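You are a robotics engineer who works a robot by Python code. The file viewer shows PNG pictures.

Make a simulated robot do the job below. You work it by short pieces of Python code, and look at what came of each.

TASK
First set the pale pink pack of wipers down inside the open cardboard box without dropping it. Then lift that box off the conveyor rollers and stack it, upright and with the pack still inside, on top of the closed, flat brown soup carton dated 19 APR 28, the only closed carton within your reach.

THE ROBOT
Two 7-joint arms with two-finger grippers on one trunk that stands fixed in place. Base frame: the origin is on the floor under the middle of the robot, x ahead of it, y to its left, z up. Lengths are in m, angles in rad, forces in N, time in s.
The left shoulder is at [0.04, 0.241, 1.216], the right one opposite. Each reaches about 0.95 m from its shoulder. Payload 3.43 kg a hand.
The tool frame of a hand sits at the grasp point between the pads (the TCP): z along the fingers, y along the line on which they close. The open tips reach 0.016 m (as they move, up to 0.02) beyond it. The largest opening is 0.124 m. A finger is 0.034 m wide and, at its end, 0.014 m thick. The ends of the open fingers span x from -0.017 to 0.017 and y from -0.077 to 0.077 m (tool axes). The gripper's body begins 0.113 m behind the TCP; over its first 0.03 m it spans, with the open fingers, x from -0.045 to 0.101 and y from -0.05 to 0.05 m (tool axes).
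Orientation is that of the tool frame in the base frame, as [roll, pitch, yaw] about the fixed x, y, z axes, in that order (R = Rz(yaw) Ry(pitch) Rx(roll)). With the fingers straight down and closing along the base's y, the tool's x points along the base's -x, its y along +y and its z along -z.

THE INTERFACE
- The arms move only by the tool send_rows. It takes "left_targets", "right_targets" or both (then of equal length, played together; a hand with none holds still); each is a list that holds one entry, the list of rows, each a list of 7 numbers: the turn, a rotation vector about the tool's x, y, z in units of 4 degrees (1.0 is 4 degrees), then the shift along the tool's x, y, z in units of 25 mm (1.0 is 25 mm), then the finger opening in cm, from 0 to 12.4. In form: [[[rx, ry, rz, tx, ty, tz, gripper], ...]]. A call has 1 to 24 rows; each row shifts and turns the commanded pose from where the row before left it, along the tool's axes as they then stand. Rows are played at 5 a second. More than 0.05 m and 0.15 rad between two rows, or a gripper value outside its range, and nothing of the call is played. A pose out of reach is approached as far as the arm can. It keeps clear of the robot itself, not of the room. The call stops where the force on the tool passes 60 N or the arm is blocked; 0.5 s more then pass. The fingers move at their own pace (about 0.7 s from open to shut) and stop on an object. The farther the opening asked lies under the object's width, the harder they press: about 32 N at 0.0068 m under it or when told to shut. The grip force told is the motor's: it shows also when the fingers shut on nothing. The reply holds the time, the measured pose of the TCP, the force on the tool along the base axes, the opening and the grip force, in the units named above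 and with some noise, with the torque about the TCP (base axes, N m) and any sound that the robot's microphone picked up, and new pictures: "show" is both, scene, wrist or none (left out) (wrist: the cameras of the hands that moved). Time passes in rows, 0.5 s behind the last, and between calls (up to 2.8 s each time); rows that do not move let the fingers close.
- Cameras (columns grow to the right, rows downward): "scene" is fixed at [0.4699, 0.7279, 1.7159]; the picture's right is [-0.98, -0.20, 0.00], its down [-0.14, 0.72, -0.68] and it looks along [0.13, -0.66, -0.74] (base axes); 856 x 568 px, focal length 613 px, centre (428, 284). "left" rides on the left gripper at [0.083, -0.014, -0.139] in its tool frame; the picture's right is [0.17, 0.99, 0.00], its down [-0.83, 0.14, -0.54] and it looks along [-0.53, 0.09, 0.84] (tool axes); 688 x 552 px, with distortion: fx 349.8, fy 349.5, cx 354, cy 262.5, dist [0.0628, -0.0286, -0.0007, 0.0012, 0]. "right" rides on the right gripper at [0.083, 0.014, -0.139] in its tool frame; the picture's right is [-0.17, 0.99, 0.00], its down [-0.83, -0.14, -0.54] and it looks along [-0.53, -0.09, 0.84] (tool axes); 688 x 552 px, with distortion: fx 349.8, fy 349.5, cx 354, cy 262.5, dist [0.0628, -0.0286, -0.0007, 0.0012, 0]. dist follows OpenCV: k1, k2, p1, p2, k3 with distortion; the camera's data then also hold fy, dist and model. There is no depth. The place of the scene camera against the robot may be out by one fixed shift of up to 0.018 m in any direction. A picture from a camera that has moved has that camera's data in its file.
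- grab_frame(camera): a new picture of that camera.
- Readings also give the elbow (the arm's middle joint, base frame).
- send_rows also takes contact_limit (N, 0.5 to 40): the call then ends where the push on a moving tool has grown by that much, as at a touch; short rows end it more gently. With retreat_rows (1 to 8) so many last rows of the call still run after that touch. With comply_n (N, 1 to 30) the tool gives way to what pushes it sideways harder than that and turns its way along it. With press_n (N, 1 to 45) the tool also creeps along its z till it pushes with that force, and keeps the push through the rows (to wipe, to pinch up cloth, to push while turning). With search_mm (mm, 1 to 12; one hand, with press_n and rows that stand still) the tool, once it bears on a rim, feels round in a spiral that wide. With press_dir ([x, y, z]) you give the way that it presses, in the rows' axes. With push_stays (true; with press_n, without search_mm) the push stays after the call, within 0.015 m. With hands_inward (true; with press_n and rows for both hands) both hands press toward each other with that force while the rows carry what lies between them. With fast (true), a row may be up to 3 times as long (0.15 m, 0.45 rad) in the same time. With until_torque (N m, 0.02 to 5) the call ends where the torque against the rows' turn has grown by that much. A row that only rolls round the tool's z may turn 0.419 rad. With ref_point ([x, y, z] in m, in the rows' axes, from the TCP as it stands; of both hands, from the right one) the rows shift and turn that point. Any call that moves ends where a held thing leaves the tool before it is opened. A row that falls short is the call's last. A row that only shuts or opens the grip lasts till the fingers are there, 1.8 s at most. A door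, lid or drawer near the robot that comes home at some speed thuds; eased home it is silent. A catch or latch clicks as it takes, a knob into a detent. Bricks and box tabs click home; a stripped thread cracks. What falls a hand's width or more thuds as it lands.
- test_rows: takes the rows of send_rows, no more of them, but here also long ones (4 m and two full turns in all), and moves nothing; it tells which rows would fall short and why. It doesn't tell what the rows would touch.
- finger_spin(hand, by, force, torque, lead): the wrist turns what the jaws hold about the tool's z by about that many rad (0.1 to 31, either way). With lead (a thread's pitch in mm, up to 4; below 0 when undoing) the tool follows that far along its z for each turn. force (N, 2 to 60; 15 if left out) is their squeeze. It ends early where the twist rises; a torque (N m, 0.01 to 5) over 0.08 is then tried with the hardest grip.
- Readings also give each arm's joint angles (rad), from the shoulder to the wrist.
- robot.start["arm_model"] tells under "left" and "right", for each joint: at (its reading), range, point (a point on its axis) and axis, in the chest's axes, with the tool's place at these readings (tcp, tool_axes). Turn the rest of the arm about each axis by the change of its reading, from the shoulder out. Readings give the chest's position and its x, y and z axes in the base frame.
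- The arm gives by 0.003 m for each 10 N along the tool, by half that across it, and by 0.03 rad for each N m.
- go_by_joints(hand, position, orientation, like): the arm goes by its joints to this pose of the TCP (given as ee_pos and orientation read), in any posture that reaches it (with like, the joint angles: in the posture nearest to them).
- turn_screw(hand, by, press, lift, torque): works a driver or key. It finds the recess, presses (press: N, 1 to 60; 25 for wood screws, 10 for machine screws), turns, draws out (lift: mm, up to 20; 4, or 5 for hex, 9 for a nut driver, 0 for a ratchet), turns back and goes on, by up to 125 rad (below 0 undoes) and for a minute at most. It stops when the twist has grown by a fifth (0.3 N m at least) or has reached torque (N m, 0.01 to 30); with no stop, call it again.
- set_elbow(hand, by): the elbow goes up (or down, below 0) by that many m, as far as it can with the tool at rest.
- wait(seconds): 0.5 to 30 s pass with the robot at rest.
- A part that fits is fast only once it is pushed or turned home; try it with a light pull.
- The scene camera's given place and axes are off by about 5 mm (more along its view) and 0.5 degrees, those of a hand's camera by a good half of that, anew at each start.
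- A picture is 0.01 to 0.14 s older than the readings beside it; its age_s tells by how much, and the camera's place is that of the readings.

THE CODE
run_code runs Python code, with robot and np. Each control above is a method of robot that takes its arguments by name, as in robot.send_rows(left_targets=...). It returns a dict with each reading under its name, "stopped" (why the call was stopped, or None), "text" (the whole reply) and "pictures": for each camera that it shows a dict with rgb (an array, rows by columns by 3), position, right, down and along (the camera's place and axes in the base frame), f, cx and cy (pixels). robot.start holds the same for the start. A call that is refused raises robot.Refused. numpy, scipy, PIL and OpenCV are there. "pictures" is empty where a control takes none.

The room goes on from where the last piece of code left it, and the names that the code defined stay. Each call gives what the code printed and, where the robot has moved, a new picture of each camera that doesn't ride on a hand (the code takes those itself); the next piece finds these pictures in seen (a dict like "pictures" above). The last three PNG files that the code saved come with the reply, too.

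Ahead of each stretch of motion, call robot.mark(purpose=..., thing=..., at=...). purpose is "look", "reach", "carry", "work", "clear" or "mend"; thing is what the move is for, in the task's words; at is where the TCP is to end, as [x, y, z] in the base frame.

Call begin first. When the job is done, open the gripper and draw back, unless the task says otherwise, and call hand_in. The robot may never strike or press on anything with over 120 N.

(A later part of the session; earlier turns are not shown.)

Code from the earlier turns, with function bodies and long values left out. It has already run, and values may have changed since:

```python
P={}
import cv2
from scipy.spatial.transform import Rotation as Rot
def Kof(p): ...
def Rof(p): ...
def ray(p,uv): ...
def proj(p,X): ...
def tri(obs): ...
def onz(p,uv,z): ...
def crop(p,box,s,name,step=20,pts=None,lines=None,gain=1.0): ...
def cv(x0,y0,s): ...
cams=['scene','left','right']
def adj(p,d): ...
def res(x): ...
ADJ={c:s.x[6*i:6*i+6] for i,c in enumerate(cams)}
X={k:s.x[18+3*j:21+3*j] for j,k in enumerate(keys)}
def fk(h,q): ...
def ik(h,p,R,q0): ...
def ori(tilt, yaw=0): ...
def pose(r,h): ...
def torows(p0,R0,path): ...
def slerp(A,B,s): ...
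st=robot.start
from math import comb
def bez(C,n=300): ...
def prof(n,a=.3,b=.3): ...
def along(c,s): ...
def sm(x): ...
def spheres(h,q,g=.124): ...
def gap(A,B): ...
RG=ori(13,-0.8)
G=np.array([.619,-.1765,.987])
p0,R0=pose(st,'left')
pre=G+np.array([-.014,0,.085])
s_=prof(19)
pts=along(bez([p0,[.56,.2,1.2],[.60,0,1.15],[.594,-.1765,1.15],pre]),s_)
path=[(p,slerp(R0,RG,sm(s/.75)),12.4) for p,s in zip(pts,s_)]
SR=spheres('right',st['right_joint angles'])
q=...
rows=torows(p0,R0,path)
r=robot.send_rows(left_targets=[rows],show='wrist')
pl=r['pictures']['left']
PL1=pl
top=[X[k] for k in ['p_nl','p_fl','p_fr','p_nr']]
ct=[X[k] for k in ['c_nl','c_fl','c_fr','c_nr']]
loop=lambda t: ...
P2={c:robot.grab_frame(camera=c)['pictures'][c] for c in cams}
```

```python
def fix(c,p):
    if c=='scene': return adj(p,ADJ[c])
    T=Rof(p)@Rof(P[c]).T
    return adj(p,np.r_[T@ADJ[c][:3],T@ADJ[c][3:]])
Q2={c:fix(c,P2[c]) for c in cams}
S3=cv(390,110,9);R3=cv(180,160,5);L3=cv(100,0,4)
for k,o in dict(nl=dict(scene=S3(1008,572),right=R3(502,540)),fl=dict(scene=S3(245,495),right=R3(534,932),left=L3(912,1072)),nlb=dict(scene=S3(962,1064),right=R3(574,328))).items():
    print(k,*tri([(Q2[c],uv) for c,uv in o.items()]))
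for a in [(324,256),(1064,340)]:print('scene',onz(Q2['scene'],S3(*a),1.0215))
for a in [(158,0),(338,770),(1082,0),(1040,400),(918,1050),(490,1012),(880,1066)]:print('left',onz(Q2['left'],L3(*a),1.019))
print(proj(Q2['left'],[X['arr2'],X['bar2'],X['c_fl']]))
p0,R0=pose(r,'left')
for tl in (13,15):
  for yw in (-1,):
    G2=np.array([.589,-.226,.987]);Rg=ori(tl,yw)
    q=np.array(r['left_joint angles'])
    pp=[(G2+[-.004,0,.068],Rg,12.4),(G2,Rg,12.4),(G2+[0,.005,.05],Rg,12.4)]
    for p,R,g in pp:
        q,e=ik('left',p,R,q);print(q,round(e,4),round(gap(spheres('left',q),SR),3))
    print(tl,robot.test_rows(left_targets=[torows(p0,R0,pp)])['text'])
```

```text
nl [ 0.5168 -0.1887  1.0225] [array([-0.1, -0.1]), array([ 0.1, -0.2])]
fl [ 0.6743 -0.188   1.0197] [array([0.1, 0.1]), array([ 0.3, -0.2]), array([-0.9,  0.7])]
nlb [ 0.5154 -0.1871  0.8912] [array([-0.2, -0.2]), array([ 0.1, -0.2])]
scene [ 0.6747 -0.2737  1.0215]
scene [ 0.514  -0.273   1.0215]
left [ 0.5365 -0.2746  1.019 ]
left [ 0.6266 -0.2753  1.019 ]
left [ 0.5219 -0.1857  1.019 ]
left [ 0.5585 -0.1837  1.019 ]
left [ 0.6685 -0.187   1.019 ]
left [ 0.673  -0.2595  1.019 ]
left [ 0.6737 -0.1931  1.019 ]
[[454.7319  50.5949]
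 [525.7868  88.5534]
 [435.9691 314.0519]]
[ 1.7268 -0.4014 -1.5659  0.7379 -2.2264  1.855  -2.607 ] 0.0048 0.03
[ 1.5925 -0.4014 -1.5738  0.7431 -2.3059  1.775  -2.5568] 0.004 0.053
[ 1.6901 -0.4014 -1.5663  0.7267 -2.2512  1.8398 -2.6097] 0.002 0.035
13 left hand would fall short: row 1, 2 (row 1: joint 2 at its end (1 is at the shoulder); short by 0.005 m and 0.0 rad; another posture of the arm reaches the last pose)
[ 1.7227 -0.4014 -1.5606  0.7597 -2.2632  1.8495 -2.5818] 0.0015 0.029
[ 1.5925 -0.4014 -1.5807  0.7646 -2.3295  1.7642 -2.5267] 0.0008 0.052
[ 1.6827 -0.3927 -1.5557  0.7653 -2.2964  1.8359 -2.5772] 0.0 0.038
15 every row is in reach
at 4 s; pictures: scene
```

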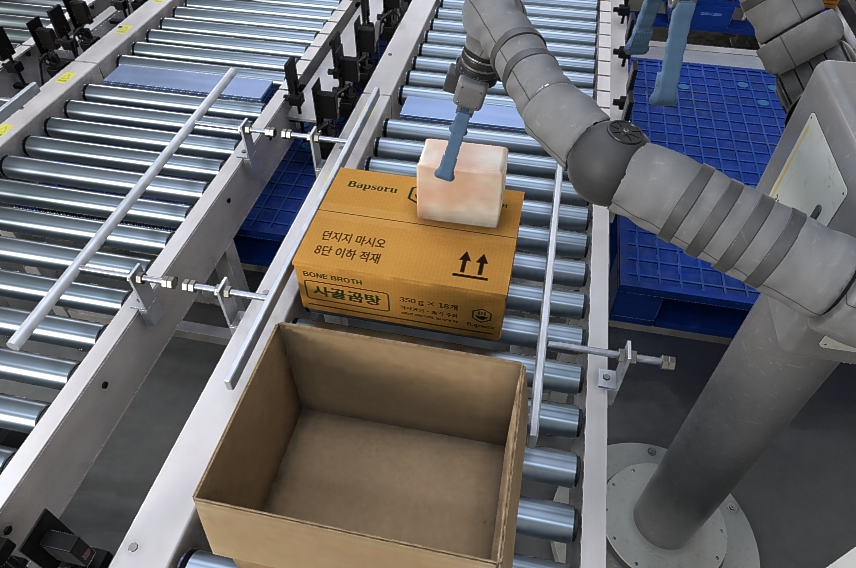

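```python
G2=np.array([.595,-.2295,.987])
for tl in (17,19,21,23):
    Rg=ori(tl,-.3)
    s_=prof(9,.35,.4)
    pts=along(bez([p0,[.592,-.232,1.071],[.588,-.232,1.07],[.59,-.2295,1.05],G2]),s_)
    path=[(p,slerp(R0,Rg,sm(s/.45)),12.4) for p,s in zip(pts,s_)]
    q=np.array(r['left_joint angles']);o=[]
    for p,R,g in path:
        q,e=ik('left',p,R,q);o.append((q[1],e,gap(spheres('left',q),SR)))
    o=np.array(o)
    print(tl,o[:,0].min(),o[:,1].max(),o[:,2].min(),robot.test_rows(left_targets=[torows(p0,R0,path)])['text'])
    print('   cam corner in box',np.array([.635,.342,.853])+Rg@[.115,0,-.16])
print(pts)
```

```text
17 -0.4014299999999993 0.0029853967959682006 0.02797878696623451 left hand would fall short: row 5 (row 5: joint 2 at its end (1 is at the shoulder); short by 0.01 m and 0.0 rad; another posture of the arm reaches the last pose)
   cam corner in box [0.4782 0.3428 0.9724]
19 -0.4014155178720193 4.413488498615463e-06 0.029012046282794395 every row is in reach
   cam corner in box [0.4742 0.3428 0.9668]
21 -0.3851158146978957 8.383407270114466e-06 0.032887787189548656 every row is in reach
   cam corner in box [0.4703 0.3429 0.9612]
23 -0.3715655590125379 1.1859005059175612e-05 0.03541181230019229 every row is in reach
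   cam corner in box [0.4666 0.3429 0.9553]
[[ 0.6055 -0.1825  1.071 ]
 [ 0.6018 -0.1954  1.0709]
 [ 0.5963 -0.2132  1.0697]
 [ 0.5911 -0.228   1.0598]
 [ 0.591  -0.2299  1.0403]
 [ 0.5923 -0.2298  1.0206]
 [ 0.5937 -0.2296  1.0032]
 [ 0.5947 -0.2295  0.9913]
 [ 0.595  -0.2295  0.987 ]]
at 4 s; pictures: scene
```

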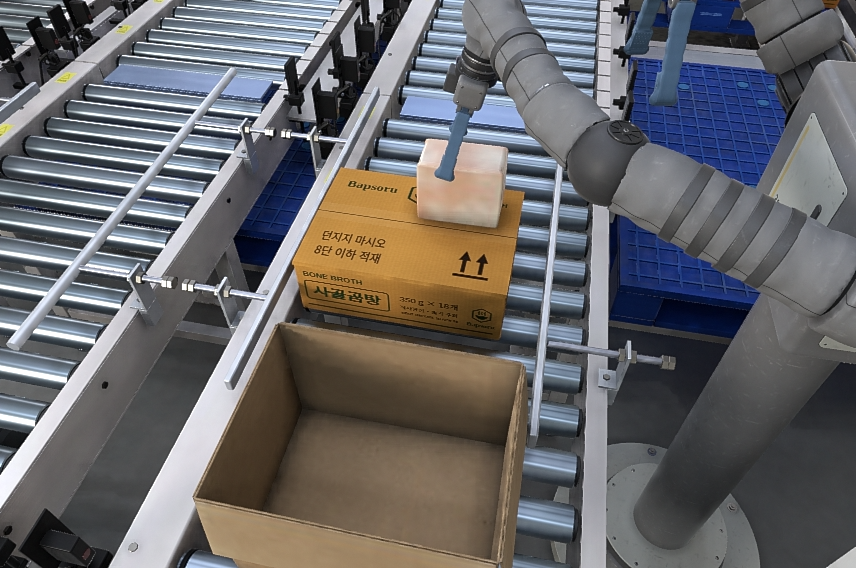

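```python
def show(r,hs=('left',)):
    print('t',r['time'],'stopped',r['stopped'])
    for l in r['text'].split('\n'):
        if l.startswith(('chest','time')):continue
        if l.startswith(('left','right')) and not l.startswith(tuple(hs)):continue
        print(l)
Rg=ori(20,-.3)
s_=prof(11,.3,.35)
pts=along(bez([p0,[.592,-.232,1.072],[.588,-.232,1.073],[.59,-.229,1.055],G2]),s_)
path=[(p,slerp(R0,Rg,sm(s/.42)),12.4) for p,s in zip(pts,s_)]
rows=torows(p0,R0,path)
t=robot.test_rows(left_targets=[rows])['text'];print(t)
assert t.startswith('every')
robot.mark(purpose='reach',thing='pale pink pack of wipers',at=G2.tolist())
r=robot.send_rows(left_targets=[rows],show='wrist');show(r)
crop(r['pictures']['left'],(0,0,688,552),2,'a.png',step=50)
crop(robot.grab_frame(camera='right')['pictures']['right'],(180,160,420,390),4,'b.png')
```

```text
every row is in reach
t 6.7 stopped stopped in row 11 (left hand): the force on the tool passed its limit at 63 N (the readings are from after the stop); the commanded pose is now the measured one
left_ee_pos: [0.5943, -0.2322, 1.0306]
left_orientation: [-2.977, 0.349, -3.109]
left_contact_force: [1.6, 0.5, 1.2]
left_torque: [-0.15, 0.08, 0.07]
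left_finger_gap: 0.124
left_grasp_force: 0.0
left_joint angles: [1.609, -0.274, -1.487, 1.002, -2.379, 1.681, -2.358]
left_elbow: [0.3874, 0.1128, 1.2299]
left joints allow a turn about the tool's z of: [0.698, -5.585]
stops so far: 1, the hardest at 63 N
stopped in row 11 (left hand): the force on the tool passed its limit at 63 N (the readings are from after the stop); the commanded pose is now the measured one
at 7 s; hardest force stop 63 N; pictures: scene, a.png, b.png
```

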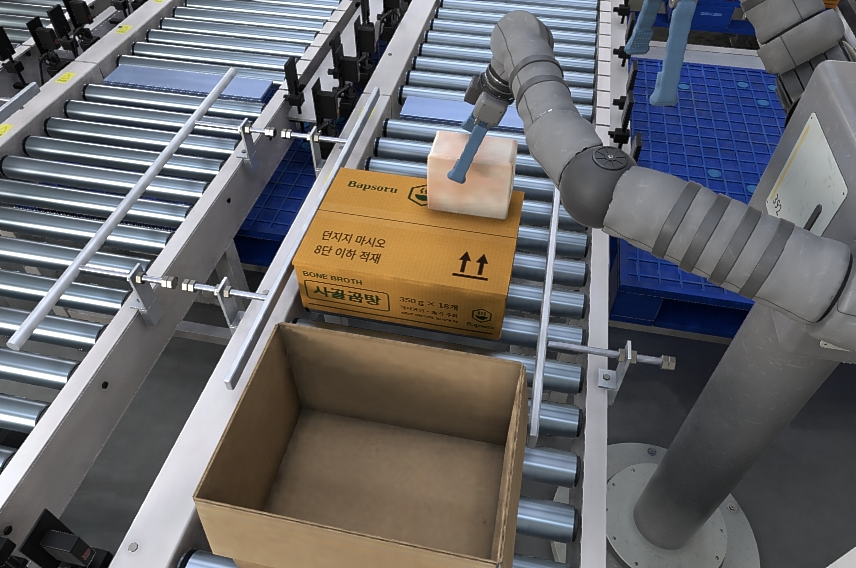

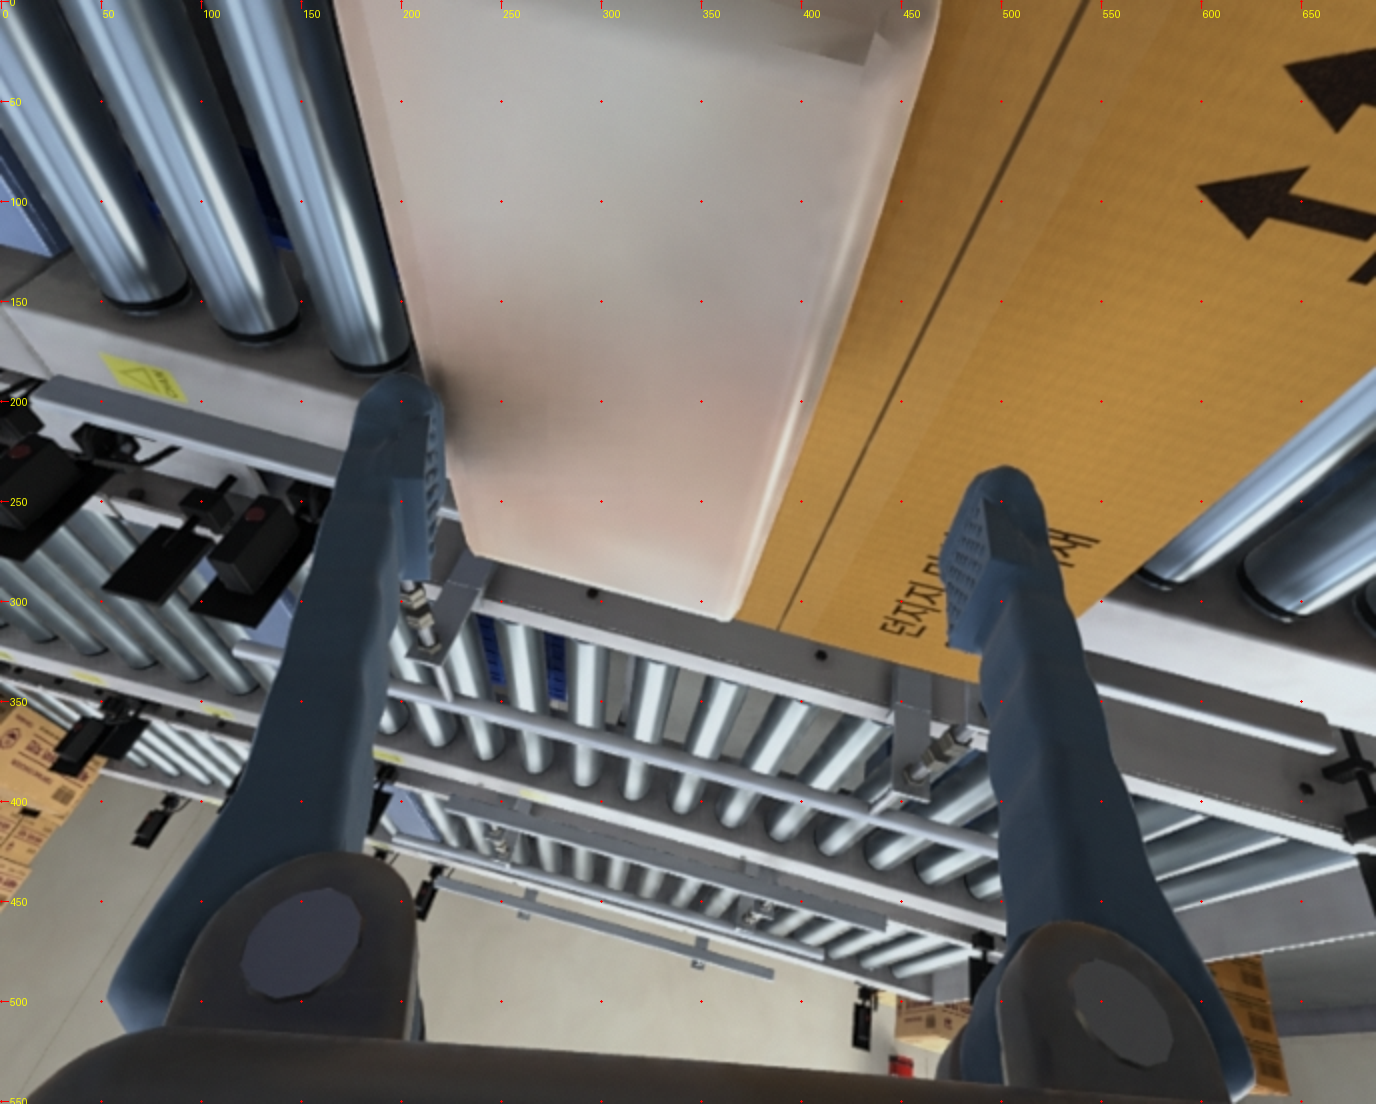

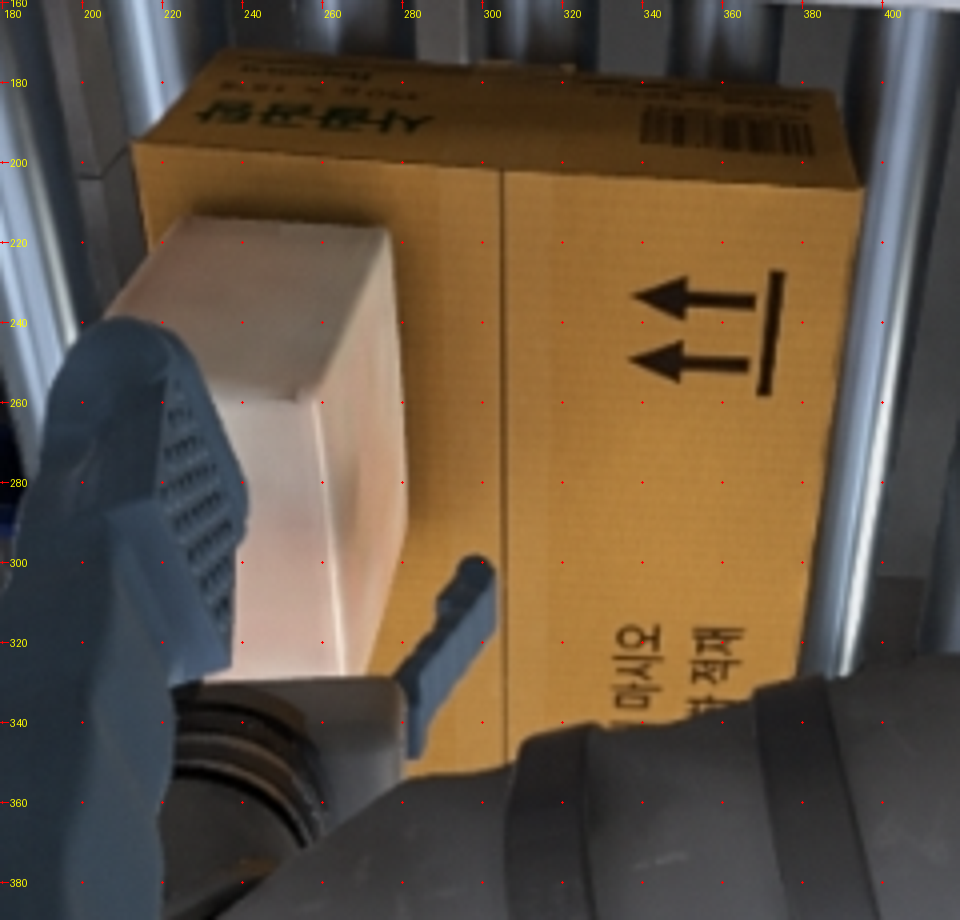

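```python
def edge(p,row,c0,c1):
    a=p['rgb'][row-2:row+3,c0:c1].astype(float).mean(0);s=(a[:,0]-a[:,2])/a.sum(1)
    g=np.convolve(np.diff(s),[1,2,1],'same');i=g.argmax();w=g[i-3:i+4].clip(0);return round(c0+.5+(np.arange(i-3,i+4)*w).sum()/w.sum(),2)
def seam(p,row,c0,c1):
    a=p['rgb'][row-2:row+3,c0:c1].astype(float).mean((0,2));g=np.median(a)-a;i=g.argmax();w=g[i-3:i+4].clip(0);return round(c0+(np.arange(i-3,i+4)*w).sum()/w.sum(),2)
for p in (PL1,P2['left']):print('first',p['age_s'],edge(p,30,350,378),seam(p,30,374,400))
PL2=r['pictures']['left'];print('second',PL2['age_s'],edge(PL2,60,435,480),seam(PL2,60,495,540))
for i in range(2):
    g=robot.grab_frame(camera='left');p=g['pictures']['left'];print(g.get('time'),p['age_s'],edge(p,60,435,480),seam(p,60,495,540),p['position'])
print(g['text'])
P3={'left':p,'scene':seen['scene'],'right':robot.grab_frame(camera='right')['pictures']['right']}
crop(P3['scene'],(400,100,550,240),9,'a.png',step=10)
crop(P3['right'],(180,160,420,390),5,'b.png')
crop(P3['left'],(150,0,500,330),4,'c.png')
```

```text
first 0.03 367.87 383.07
first 0.03 368.0 383.05
second 0.054 454.39 512.79
None 0.054 460.04 508.69 [ 0.4664 -0.2317  1.1359]
None 0.054 460.01 508.68 [ 0.4664 -0.2317  1.1359]
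taken
at 7 s; pictures: a.png, b.png, c.png
```

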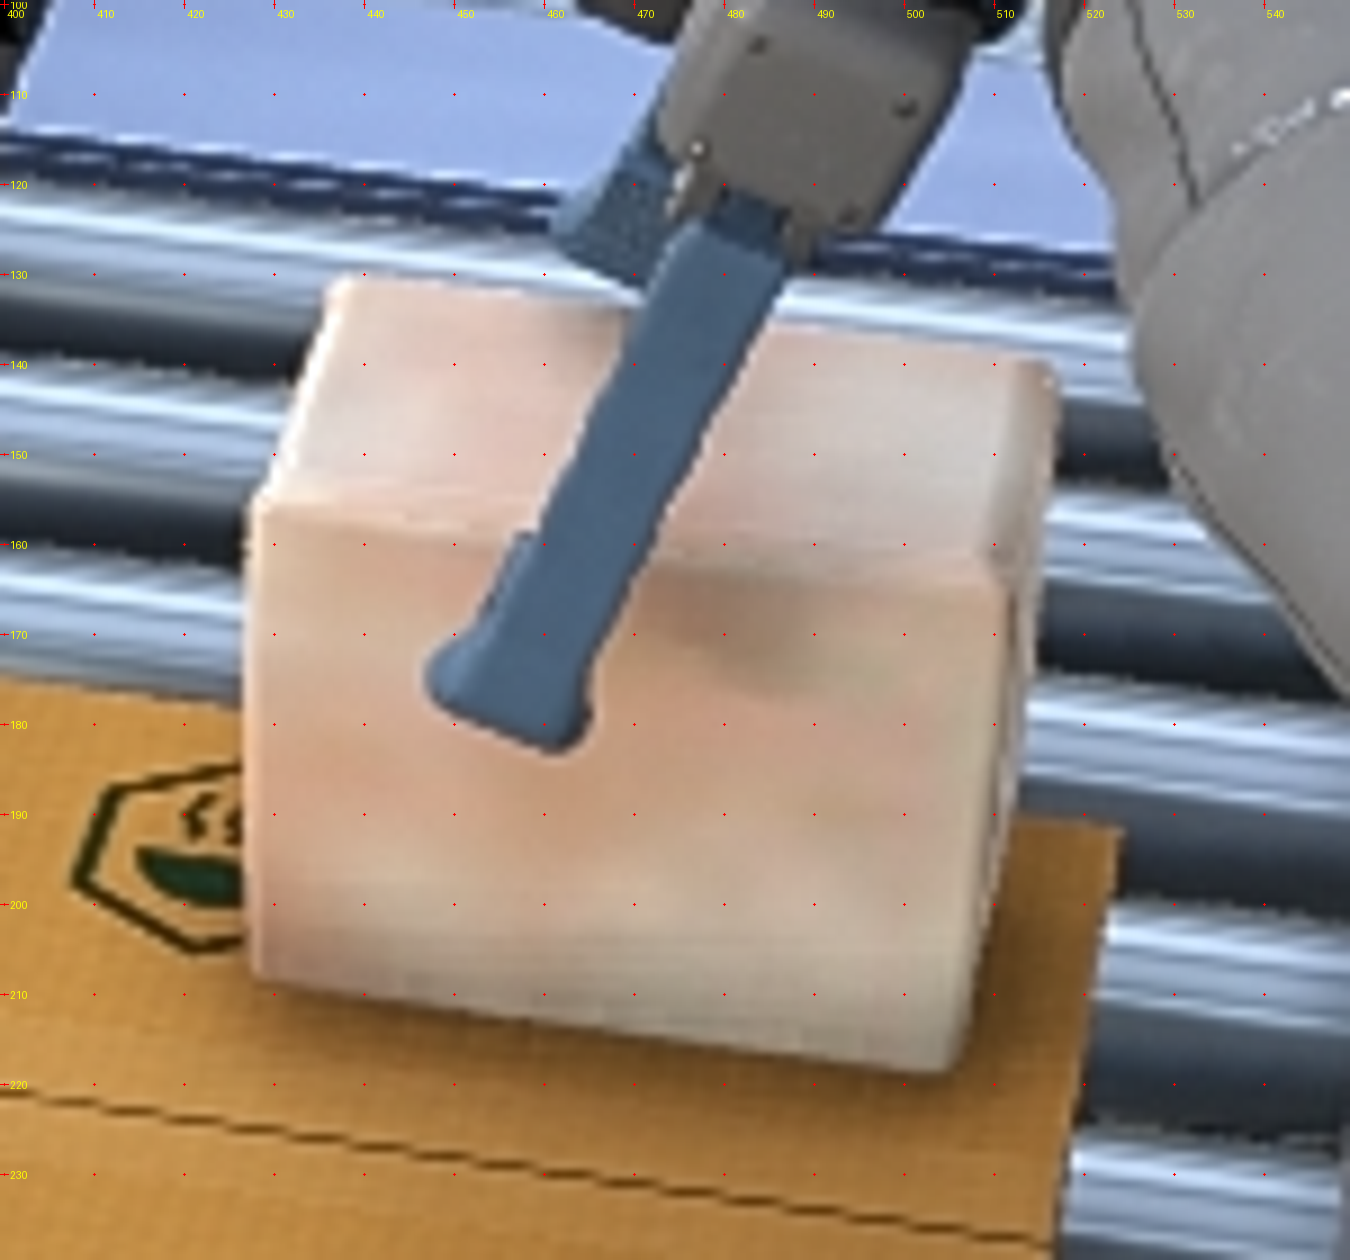

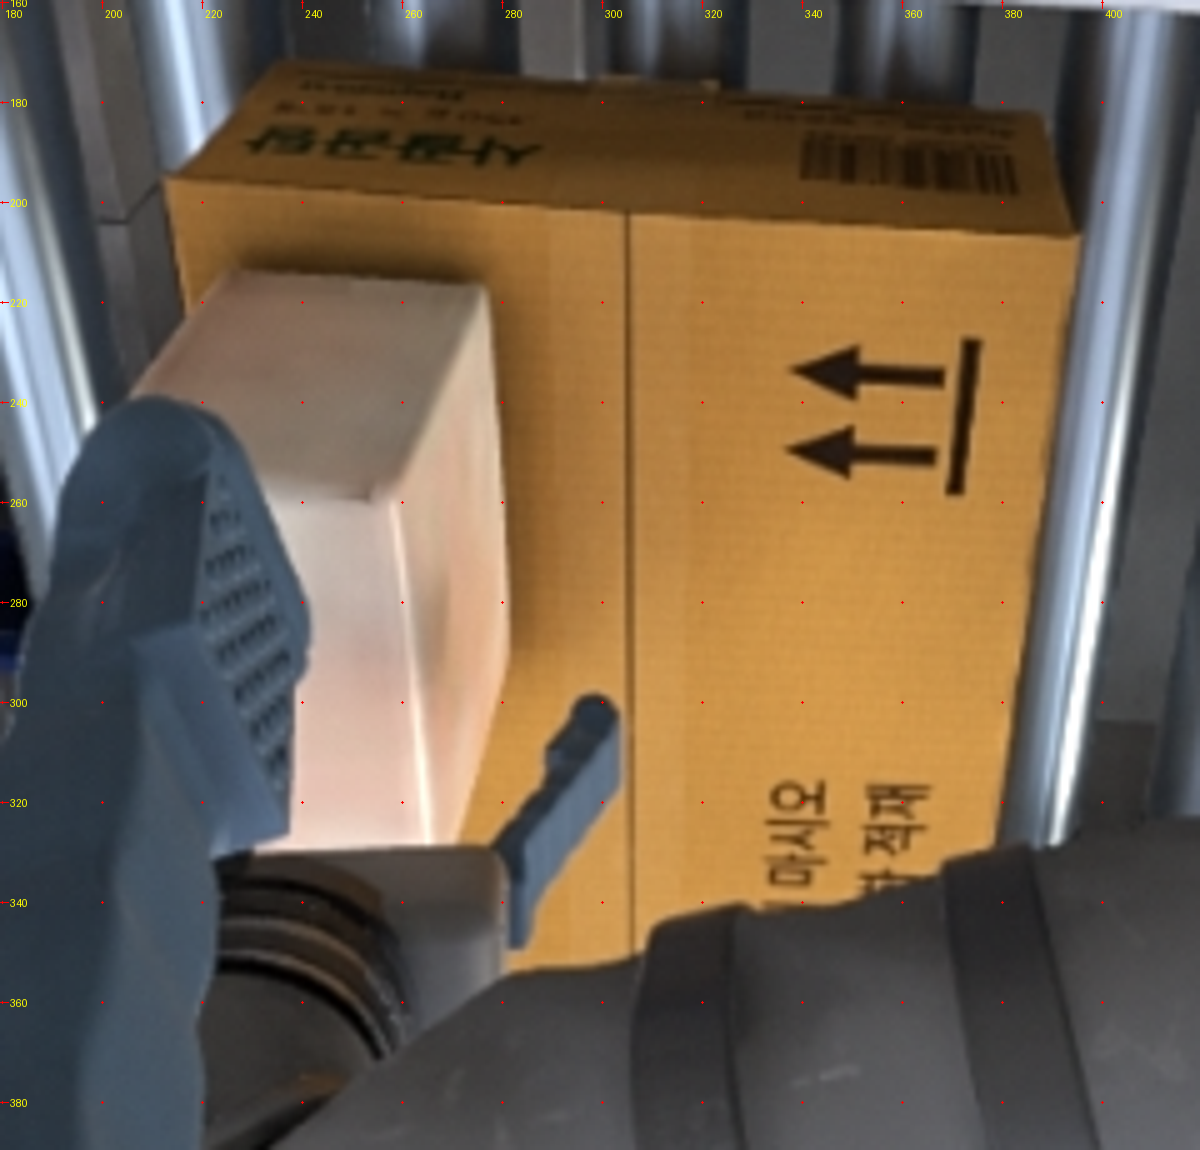

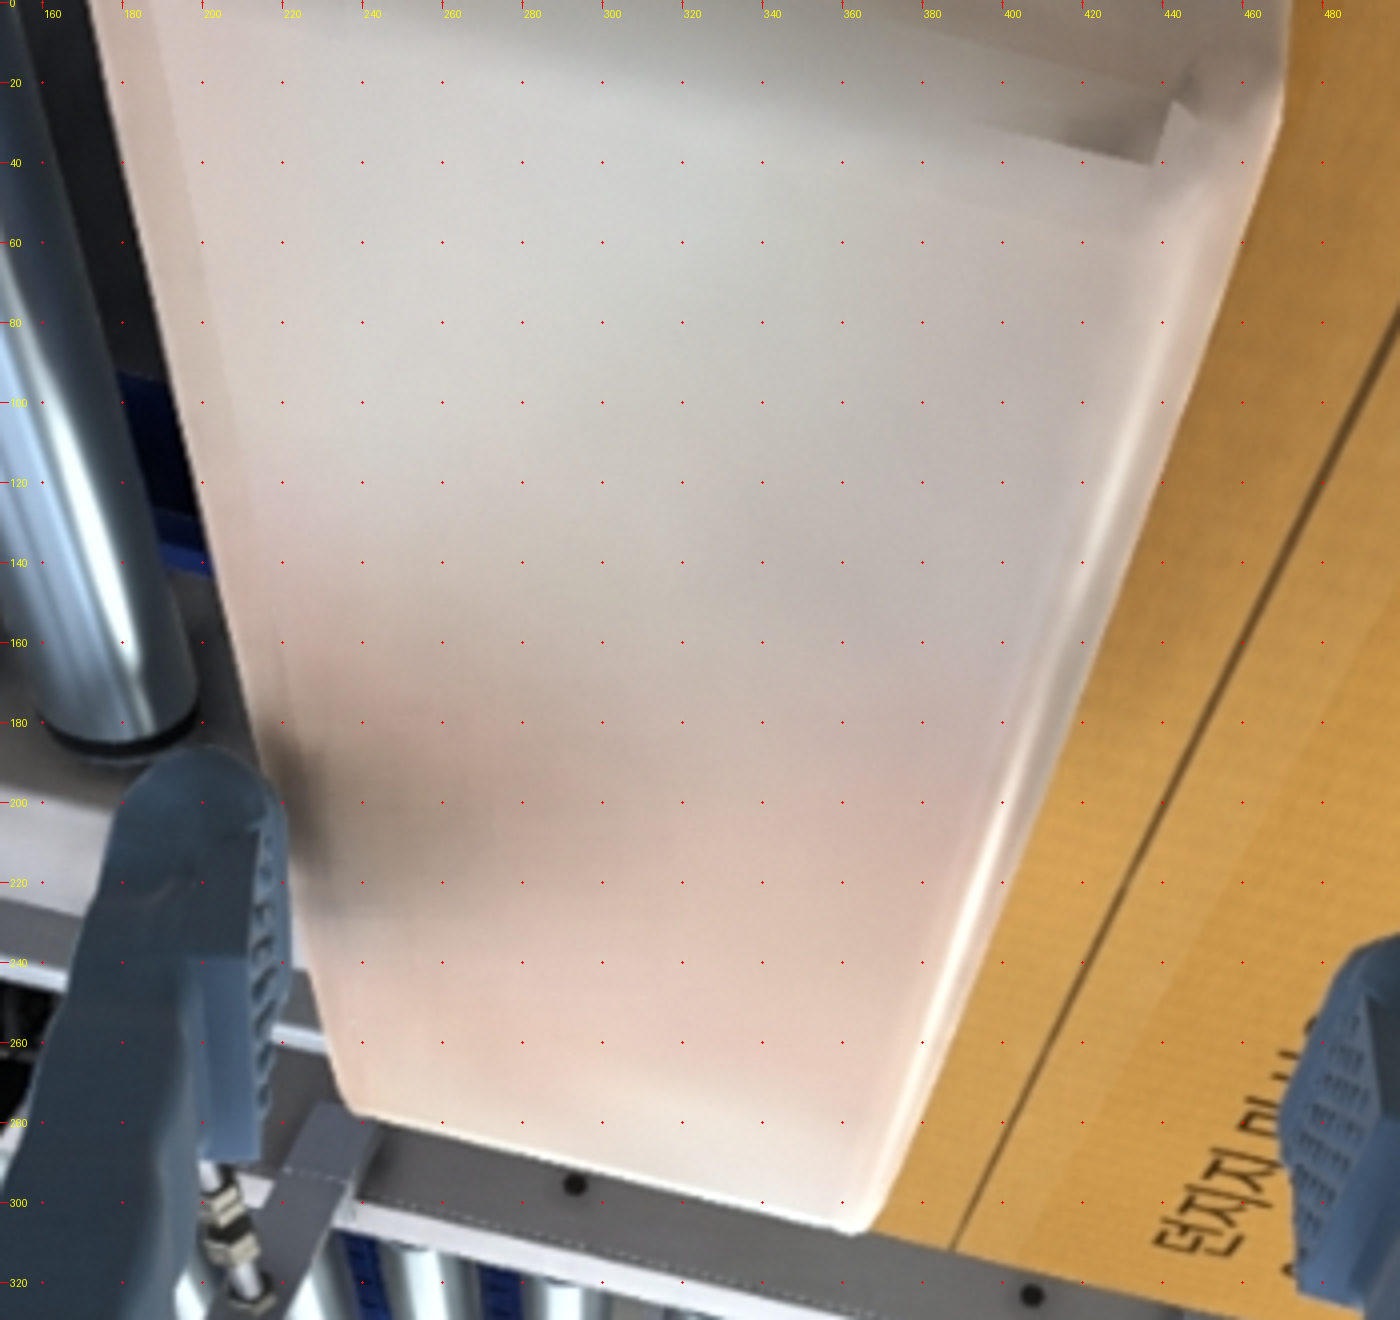

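```python
r=robot.wait(seconds=0.5);show(r)
P4={c:robot.grab_frame(camera=c)['pictures'][c] for c in cams}
print(edge(P4['left'],60,435,480),seam(P4['left'],60,495,540))
def shift(a,b,box):
    x0,y0,x1,y1=box
    f=lambda p:cv2.cvtColor(p['rgb'],cv2.COLOR_RGB2GRAY).astype(np.float32)
    W=np.array([[1,0,x0],[0,1,y0]],np.float32)
    cc,W=cv2.findTransformECC(f(a)[y0:y1,x0:x1].copy(),f(b),W,cv2.MOTION_TRANSLATION)
    return round(cc,3),W[:,2]-[x0,y0]
print(shift(P3['scene'],P4['scene'],(420,190,515,222)),shift(P3['right'],P4['right'],(225,208,290,290)))
Q4={c:fix(c,P4[c]) for c in cams};Q3={c:fix(c,P3[c]) for c in cams}
S3=cv(400,100,9);R3=cv(180,160,5);L3=cv(150,0,4)
for k,o in dict(nl=dict(scene=S3(1004,585),right=R3(396,497)),fl=dict(scene=S3(250,505),left=L3(868,1234)),nlb=dict(scene=S3(956,1074),right=R3(486,286)),mark=dict(right=R3(369,500),left=L3(1152,163))).items():
    print(k,*tri([(Q3[c],uv) for c,uv in o.items()]))
for a in [(334,275),(1060,366)]:print('scene',onz(Q3['scene'],S3(*a),1.0215))
for a in [(88,0),(250,720),(340,1090),(1282,122),(1080,700),(885,1200),(360,1114),(835,1229)]:print('left',onz(Q3['left'],L3(*a),1.019))
```

```text
t 7.4 stopped None
left_ee_pos: [0.592, -0.2343, 1.0329]
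left_orientation: [-3.015, 0.355, -3.118]
left_contact_force: [-1.1, -0.7, 5.6]
left_mean force: [-0.44, -0.16, 5.58]
left_torque: [-0.41, 0.06, -0.04]
left_finger_gap: 0.124
left_grasp_force: 0.4
left_joint angles: [1.628, -0.302, -1.506, 0.969, -2.375, 1.705, -2.377]
left_elbow: [0.3829, 0.1034, 1.2395]
stops so far: 1, the hardest at 63 N
459.55 504.45
(0.999, array([-0.0063,  0.0157])) (0.999, array([-0.1616, -0.0473]))
nl [ 0.5026 -0.2163  1.0241] [array([-0.2, -0.3]), array([ 0.2, -0.4])]
fl [ 0.6607 -0.2192  1.0202] [array([-0.1, -0.2]), array([ 0.3, -0.4])]
nlb [ 0.5002 -0.2157  0.8926] [array([-0.2, -0.2]), array([ 0.2, -0.3])]
mark [ 0.5068 -0.2245  1.0219] [array([0.3, 0.5]), array([-0.9, -3.1])]
scene [ 0.6584 -0.3048  1.0215]
scene [ 0.4983 -0.3003  1.0215]
left [ 0.514  -0.3038  1.019 ]
left [ 0.5826 -0.3052  1.019 ]
left [ 0.6566 -0.3053  1.019 ]
left [ 0.5044 -0.2159  1.019 ]
left [ 0.5543 -0.2156  1.019 ]
left [ 0.6522 -0.2183  1.019 ]
left [ 0.6623 -0.3029  1.019 ]
left [ 0.6641 -0.2245  1.019 ]
at 7 s; pictures: scene
```

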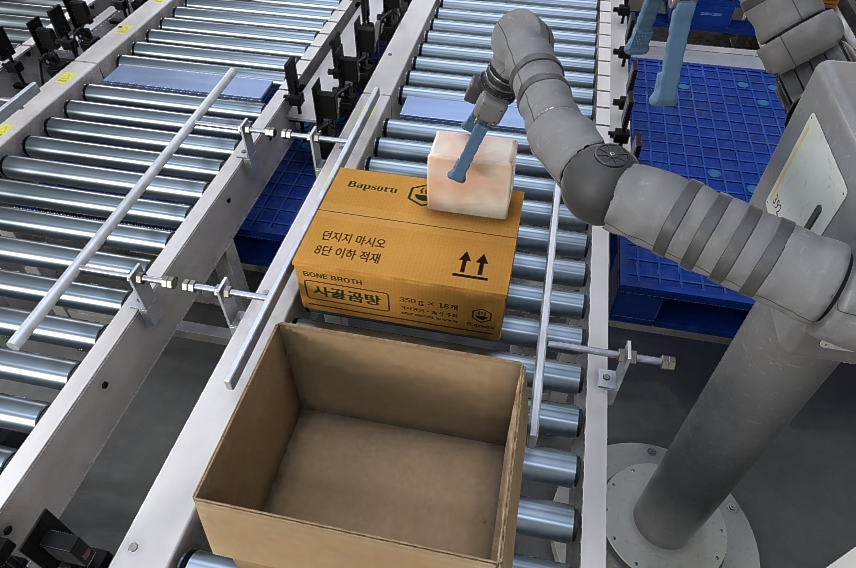

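```python
def ori2(tilt,yaw,roll): return Rot.from_euler('z',yaw,degrees=True).as_matrix()@Rot.from_euler('x',-roll,degrees=True).as_matrix()@ori(tilt,0)
p0,R0=pose(r,'left');print(R0)
G3=np.array([.581,-.260,.987])
for tl in (22,26,30,34):
  for ro in (0,2,4):
    Rg=ori2(tl,-1,ro)
    path=[(p0+[0,-.004,.015],slerp(R0,Rg,.4),12.4),(G3+[-.004,0,.066],Rg,12.4),(G3,Rg,12.4)]
    q=np.array(r['left_joint angles']);o=[]
    for p,R,g in path:
        q,e=ik('left',p,R,q);o.append((q[1],e,gap(spheres('left',q),SR)))
    o=np.array(o)
    print(tl,ro,o[:,0].min().round(3),o[:,1].max().round(4),o[:,2].round(3),robot.test_rows(left_targets=[torows(p0,R0,path)])['text'][:130])
  print('   cam corner',ori(tl)@[.115,0,-.16])
```

```text
[[-0.9374  0.0205  0.3477]
 [-0.0221  0.9928 -0.1181]
 [-0.3476 -0.1184 -0.9301]]
22 0 -0.401 0.0128 [0.046 0.024 0.053] left hand would fall short: row 2, 3 (row 2: joint 2 at its end (1 is at the shoulder); short by 0.015 m and 0.035 rad; no clear p
22 2 -0.401 0.0071 [0.049 0.025 0.053] left hand would fall short: row 2, 3 (row 2: joint 2 at its end (1 is at the shoulder); short by 0.009 m and 0.017 rad; no clear p
22 4 -0.401 0.0014 [0.053 0.026 0.053] every row is in reach
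   cam corner [-0.1666  0.      0.1053]
26 0 -0.401 0.0085 [0.047 0.023 0.055] left hand would fall short: row 2, 3 (row 2: joint 2 at its end (1 is at the shoulder); short by 0.01 m and 0.035 rad; no clear po
26 2 -0.401 0.0028 [0.051 0.024 0.055] left hand would fall short: row 2, 3 (row 2: joint 2 at its end (1 is at the shoulder); short by 0.004 m and 0.017 rad; no clear p
26 4 -0.388 0.0 [0.054 0.029 0.055] every row is in reach
   cam corner [-0.1735  0.      0.0934]
30 0 -0.401 0.0049 [0.049 0.023 0.057] left hand would fall short: row 2, 3 (row 2: joint 2 at its end (1 is at the shoulder); short by 0.005 m and 0.017 rad; no clear p
30 2 -0.4 0.0 [0.052 0.023 0.05 ] every row is in reach
30 4 -0.373 0.0 [0.055 0.031 0.057] every row is in reach
   cam corner [-0.1796  0.      0.0811]
34 0 -0.401 0.0019 [0.05  0.021 0.06 ] left hand would fall short: row 3 (row 3: joint 2 at its end (1 is at the shoulder); short by 0.011 m and 0.0 rad; no clear postur
34 2 -0.389 0.0 [0.053 0.021 0.051] every row is in reach
34 4 -0.364 0.0 [0.055 0.024 0.058] every row is in reach
   cam corner [-0.1848  0.      0.0683]
at 7 s; pictures: scene
```

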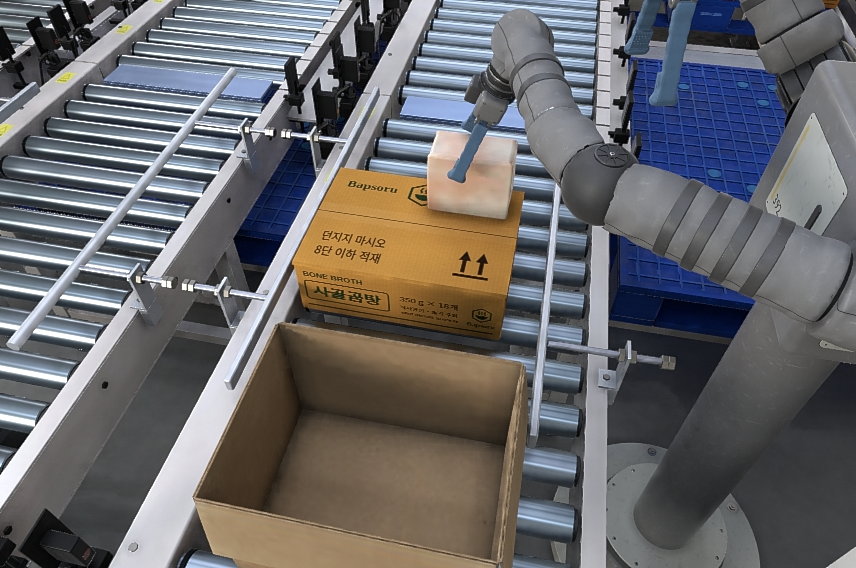

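```python
G3=np.array([.581,-.258,.986]);Rg=ori2(25,-2,4)
pre=np.array([.580,-.257,1.048])
s_=prof(6,.35,.4)
pts=along(bez([p0,p0+[0,0,.016],p0+[-.002,-.004,.018],pre]),s_)
path=[(p,slerp(R0,Rg,s),12.4) for p,s in zip(pts,s_)]
rows=torows(p0,R0,path)
t=robot.test_rows(left_targets=[torows(p0,R0,path+[(pre+(G3-pre)*s,Rg,12.4) for s in prof(6)])])['text'];print(t)
assert t.startswith('every')
robot.mark(purpose='mend',thing='pale pink pack of wipers',at=pre.tolist())
r=robot.send_rows(left_targets=[rows],show='both');show(r)
P5=dict(r['pictures']);P5['right']=robot.grab_frame(camera='right')['pictures']['right']
print(shift(P3['scene'],P5['scene'],(420,190,515,222)),shift(P3['right'],P5['right'],(225,208,290,270)))
top=np.array([[.502,-.2156,1.02],[.662,-.2185,1.02],[.660,-.3055,1.02],[.5,-.303,1.02]])
crop(fix('left',P5['left']),(0,0,688,552),2,'a.png',step=50,lines=loop(top))
crop(P5['right'],(0,0,688,552),2,'b.png',step=50)
```

```text
every row is in reach
t 9.0 stopped None
left_ee_pos: [0.5802, -0.2559, 1.0479]
left_orientation: [-3.081, 0.432, 3.133]
left_contact_force: [-0.4, 0.6, -0.3]
left_torque: [0.01, -0.01, 0.02]
left_finger_gap: 0.124
left_grasp_force: 0.0
left_joint angles: [1.684, -0.389, -1.559, 0.929, -2.403, 1.731, -2.354]
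left_elbow: [0.3628, 0.0731, 1.2508]
left joints allow a turn about the tool's z of: [0.698, -5.411]
stops so far: 1, the hardest at 63 N
(0.998, array([ 0.0204, -0.0404])) (0.998, array([-0.0578, -0.0911]))
at 9 s; pictures: scene, a.png, b.png
```

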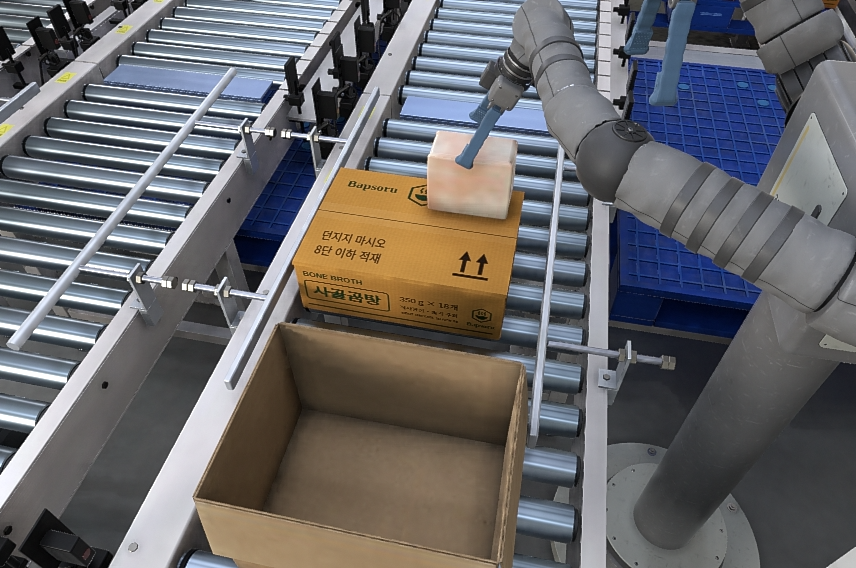

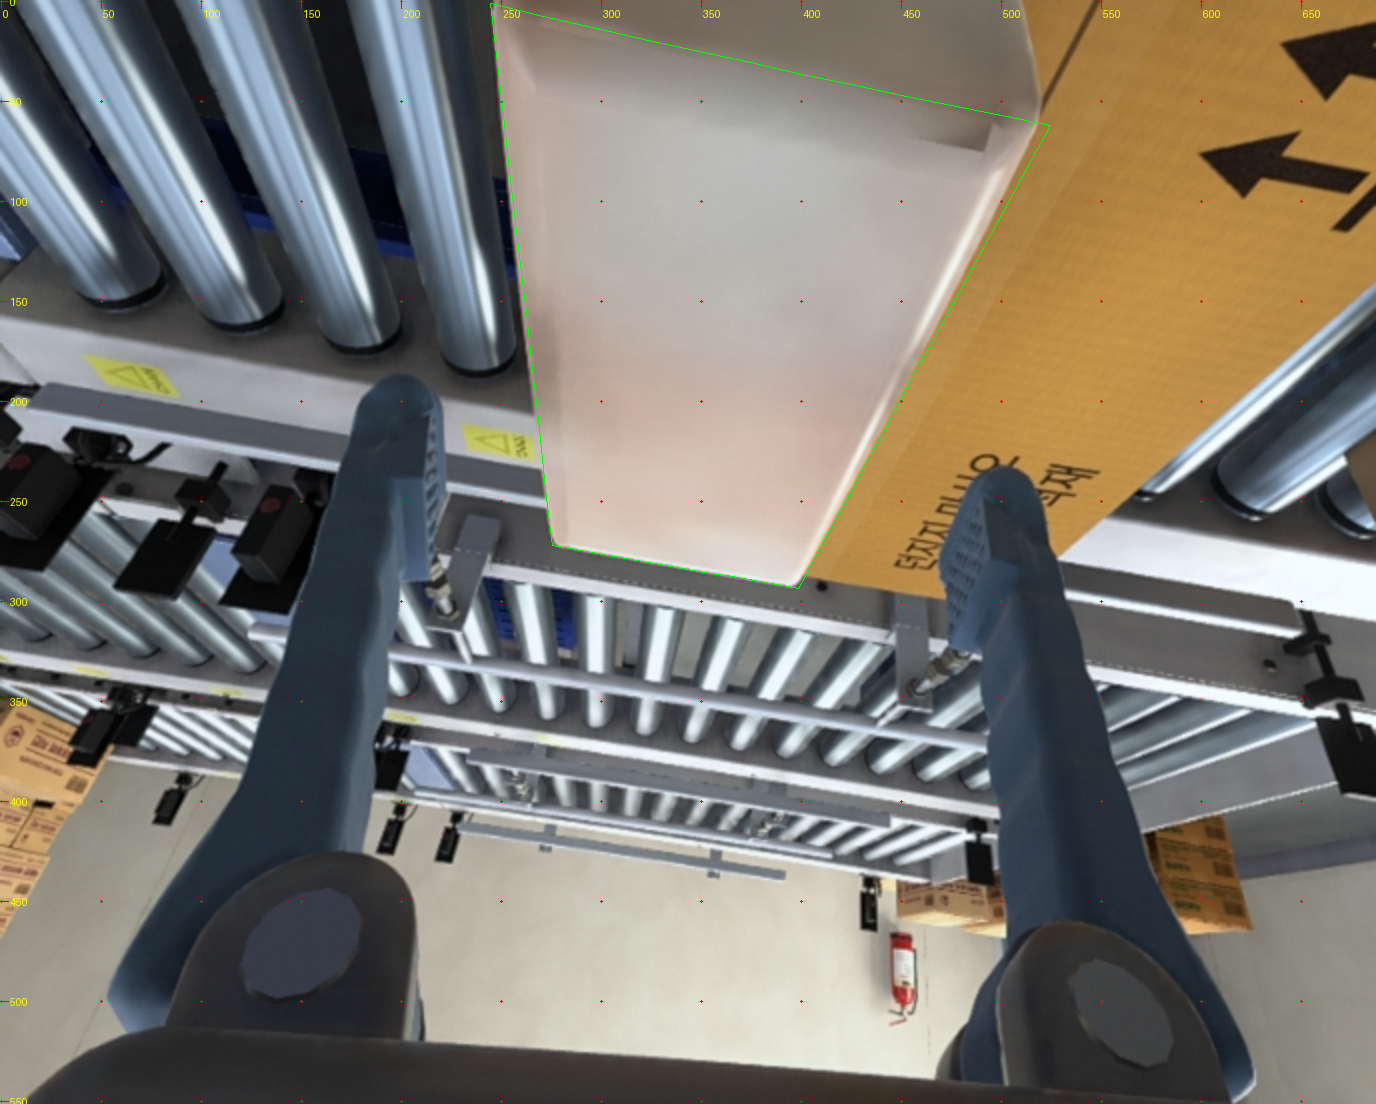

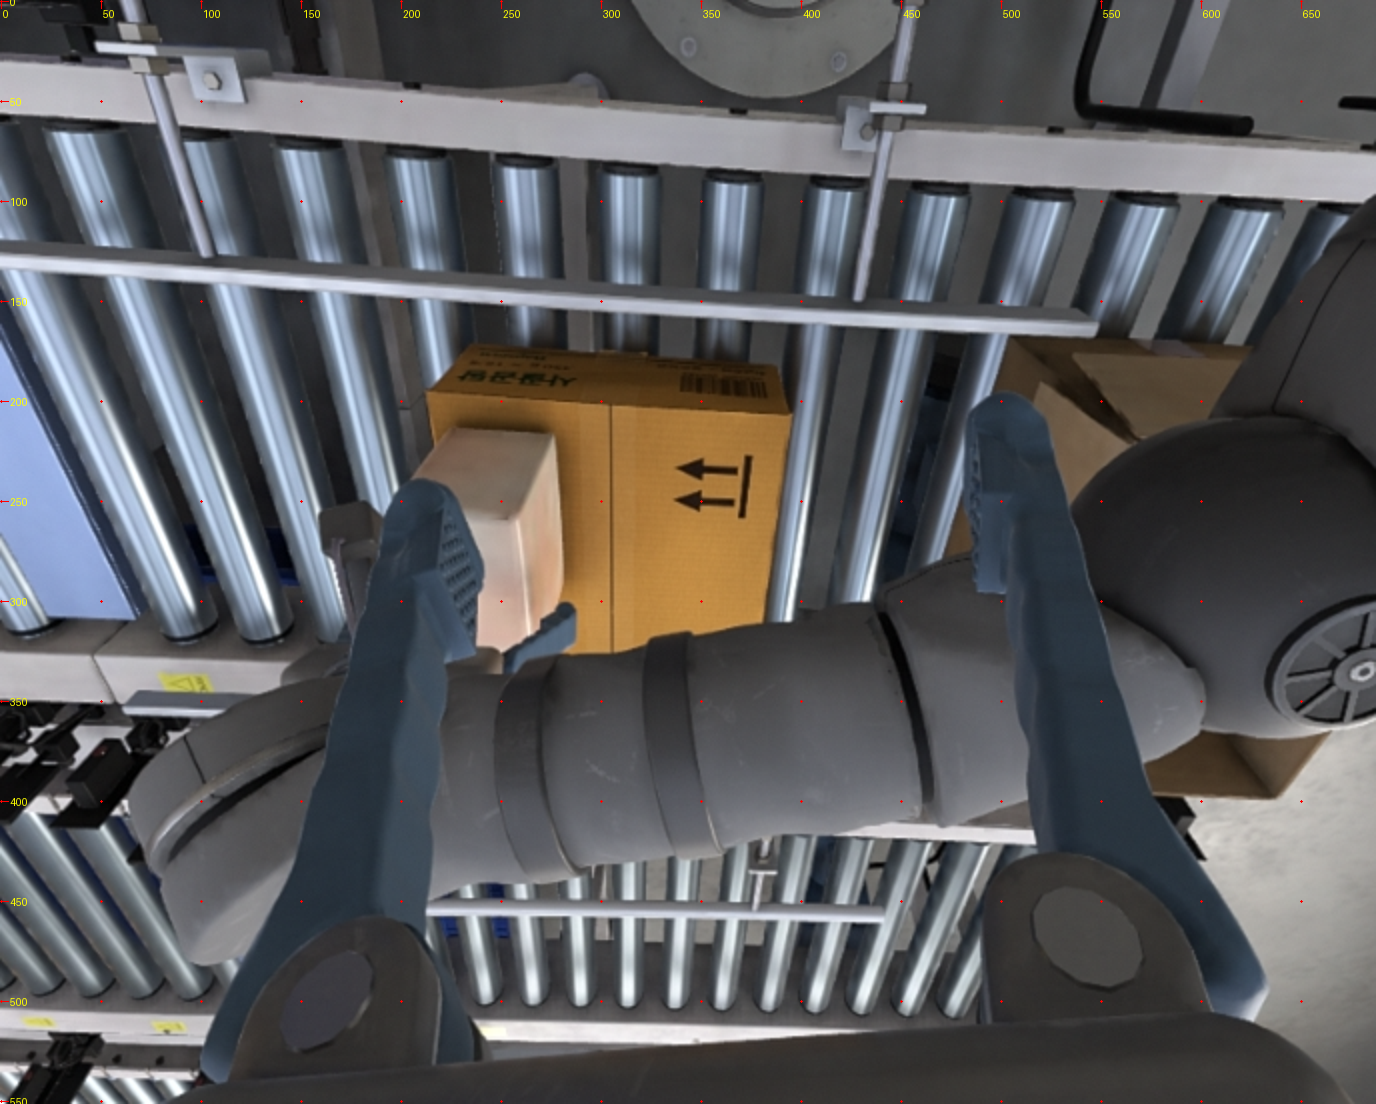

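```python
p0,R0=pose(r,'left')
path=[(p0+(G3-p0)*s,R0,12.4) for s in prof(6)]
robot.mark(purpose='reach',thing='pale pink pack of wipers',at=G3.tolist())
r=robot.send_rows(left_targets=[torows(p0,R0,path)],contact_limit=8,show='scene');show(r)
cc,d=shift(P5['scene'],r['pictures']['scene'],(480,190,515,222));print(cc,d)
if r['stopped'] is None and np.abs(d).max()<1.5:
    r=robot.send_rows(left_targets=[[[0,0,0,0,0,0,9.6],[0,0,0,0,0,0,7.5]]],show='wrist');show(r)
    rG=r;PG=r['pictures']['left']
crop(fix('left',robot.grab_frame(camera='left')['pictures']['left']),(0,0,688,552),2,'a.png',step=50,lines=loop(top))
```

```text
t 11.9 stopped None
left_ee_pos: [0.5818, -0.2593, 0.9839]
left_orientation: [-3.081, 0.432, 3.135]
left_contact_force: [-0.8, -1.6, 1.0]
left_torque: [-0.01, 0.04, 0.04]
left_finger_gap: 0.124
left_grasp_force: 0.1
left_joint angles: [1.566, -0.398, -1.597, 0.92, -2.466, 1.656, -2.3]
left_elbow: [0.3642, 0.0729, 1.213]
left joints allow a turn about the tool's z of: [0.698, -5.411]
stops so far: 1, the hardest at 63 N
0.996 [-0.0022  0.3379]
t 13.0 stopped None
left_ee_pos: [0.5817, -0.259, 0.9839]
left_orientation: [-3.083, 0.433, 3.133]
left_contact_force: [0.2, -0.1, 0.0]
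left_mean force: [0.07, -0.24, 1.0]
left_torque: [-0.11, 0.13, 0.04]
left_finger_gap: 0.1118
left_grasp_force: 31.7
left_joint angles: [1.566, -0.398, -1.597, 0.918, -2.464, 1.656, -2.3]
left_elbow: [0.3654, 0.0703, 1.2121]
left joints allow a turn about the tool's z of: [0.698, -5.411]
stops so far: 1, the hardest at 63 N
at 13 s; pictures: scene, a.png
```

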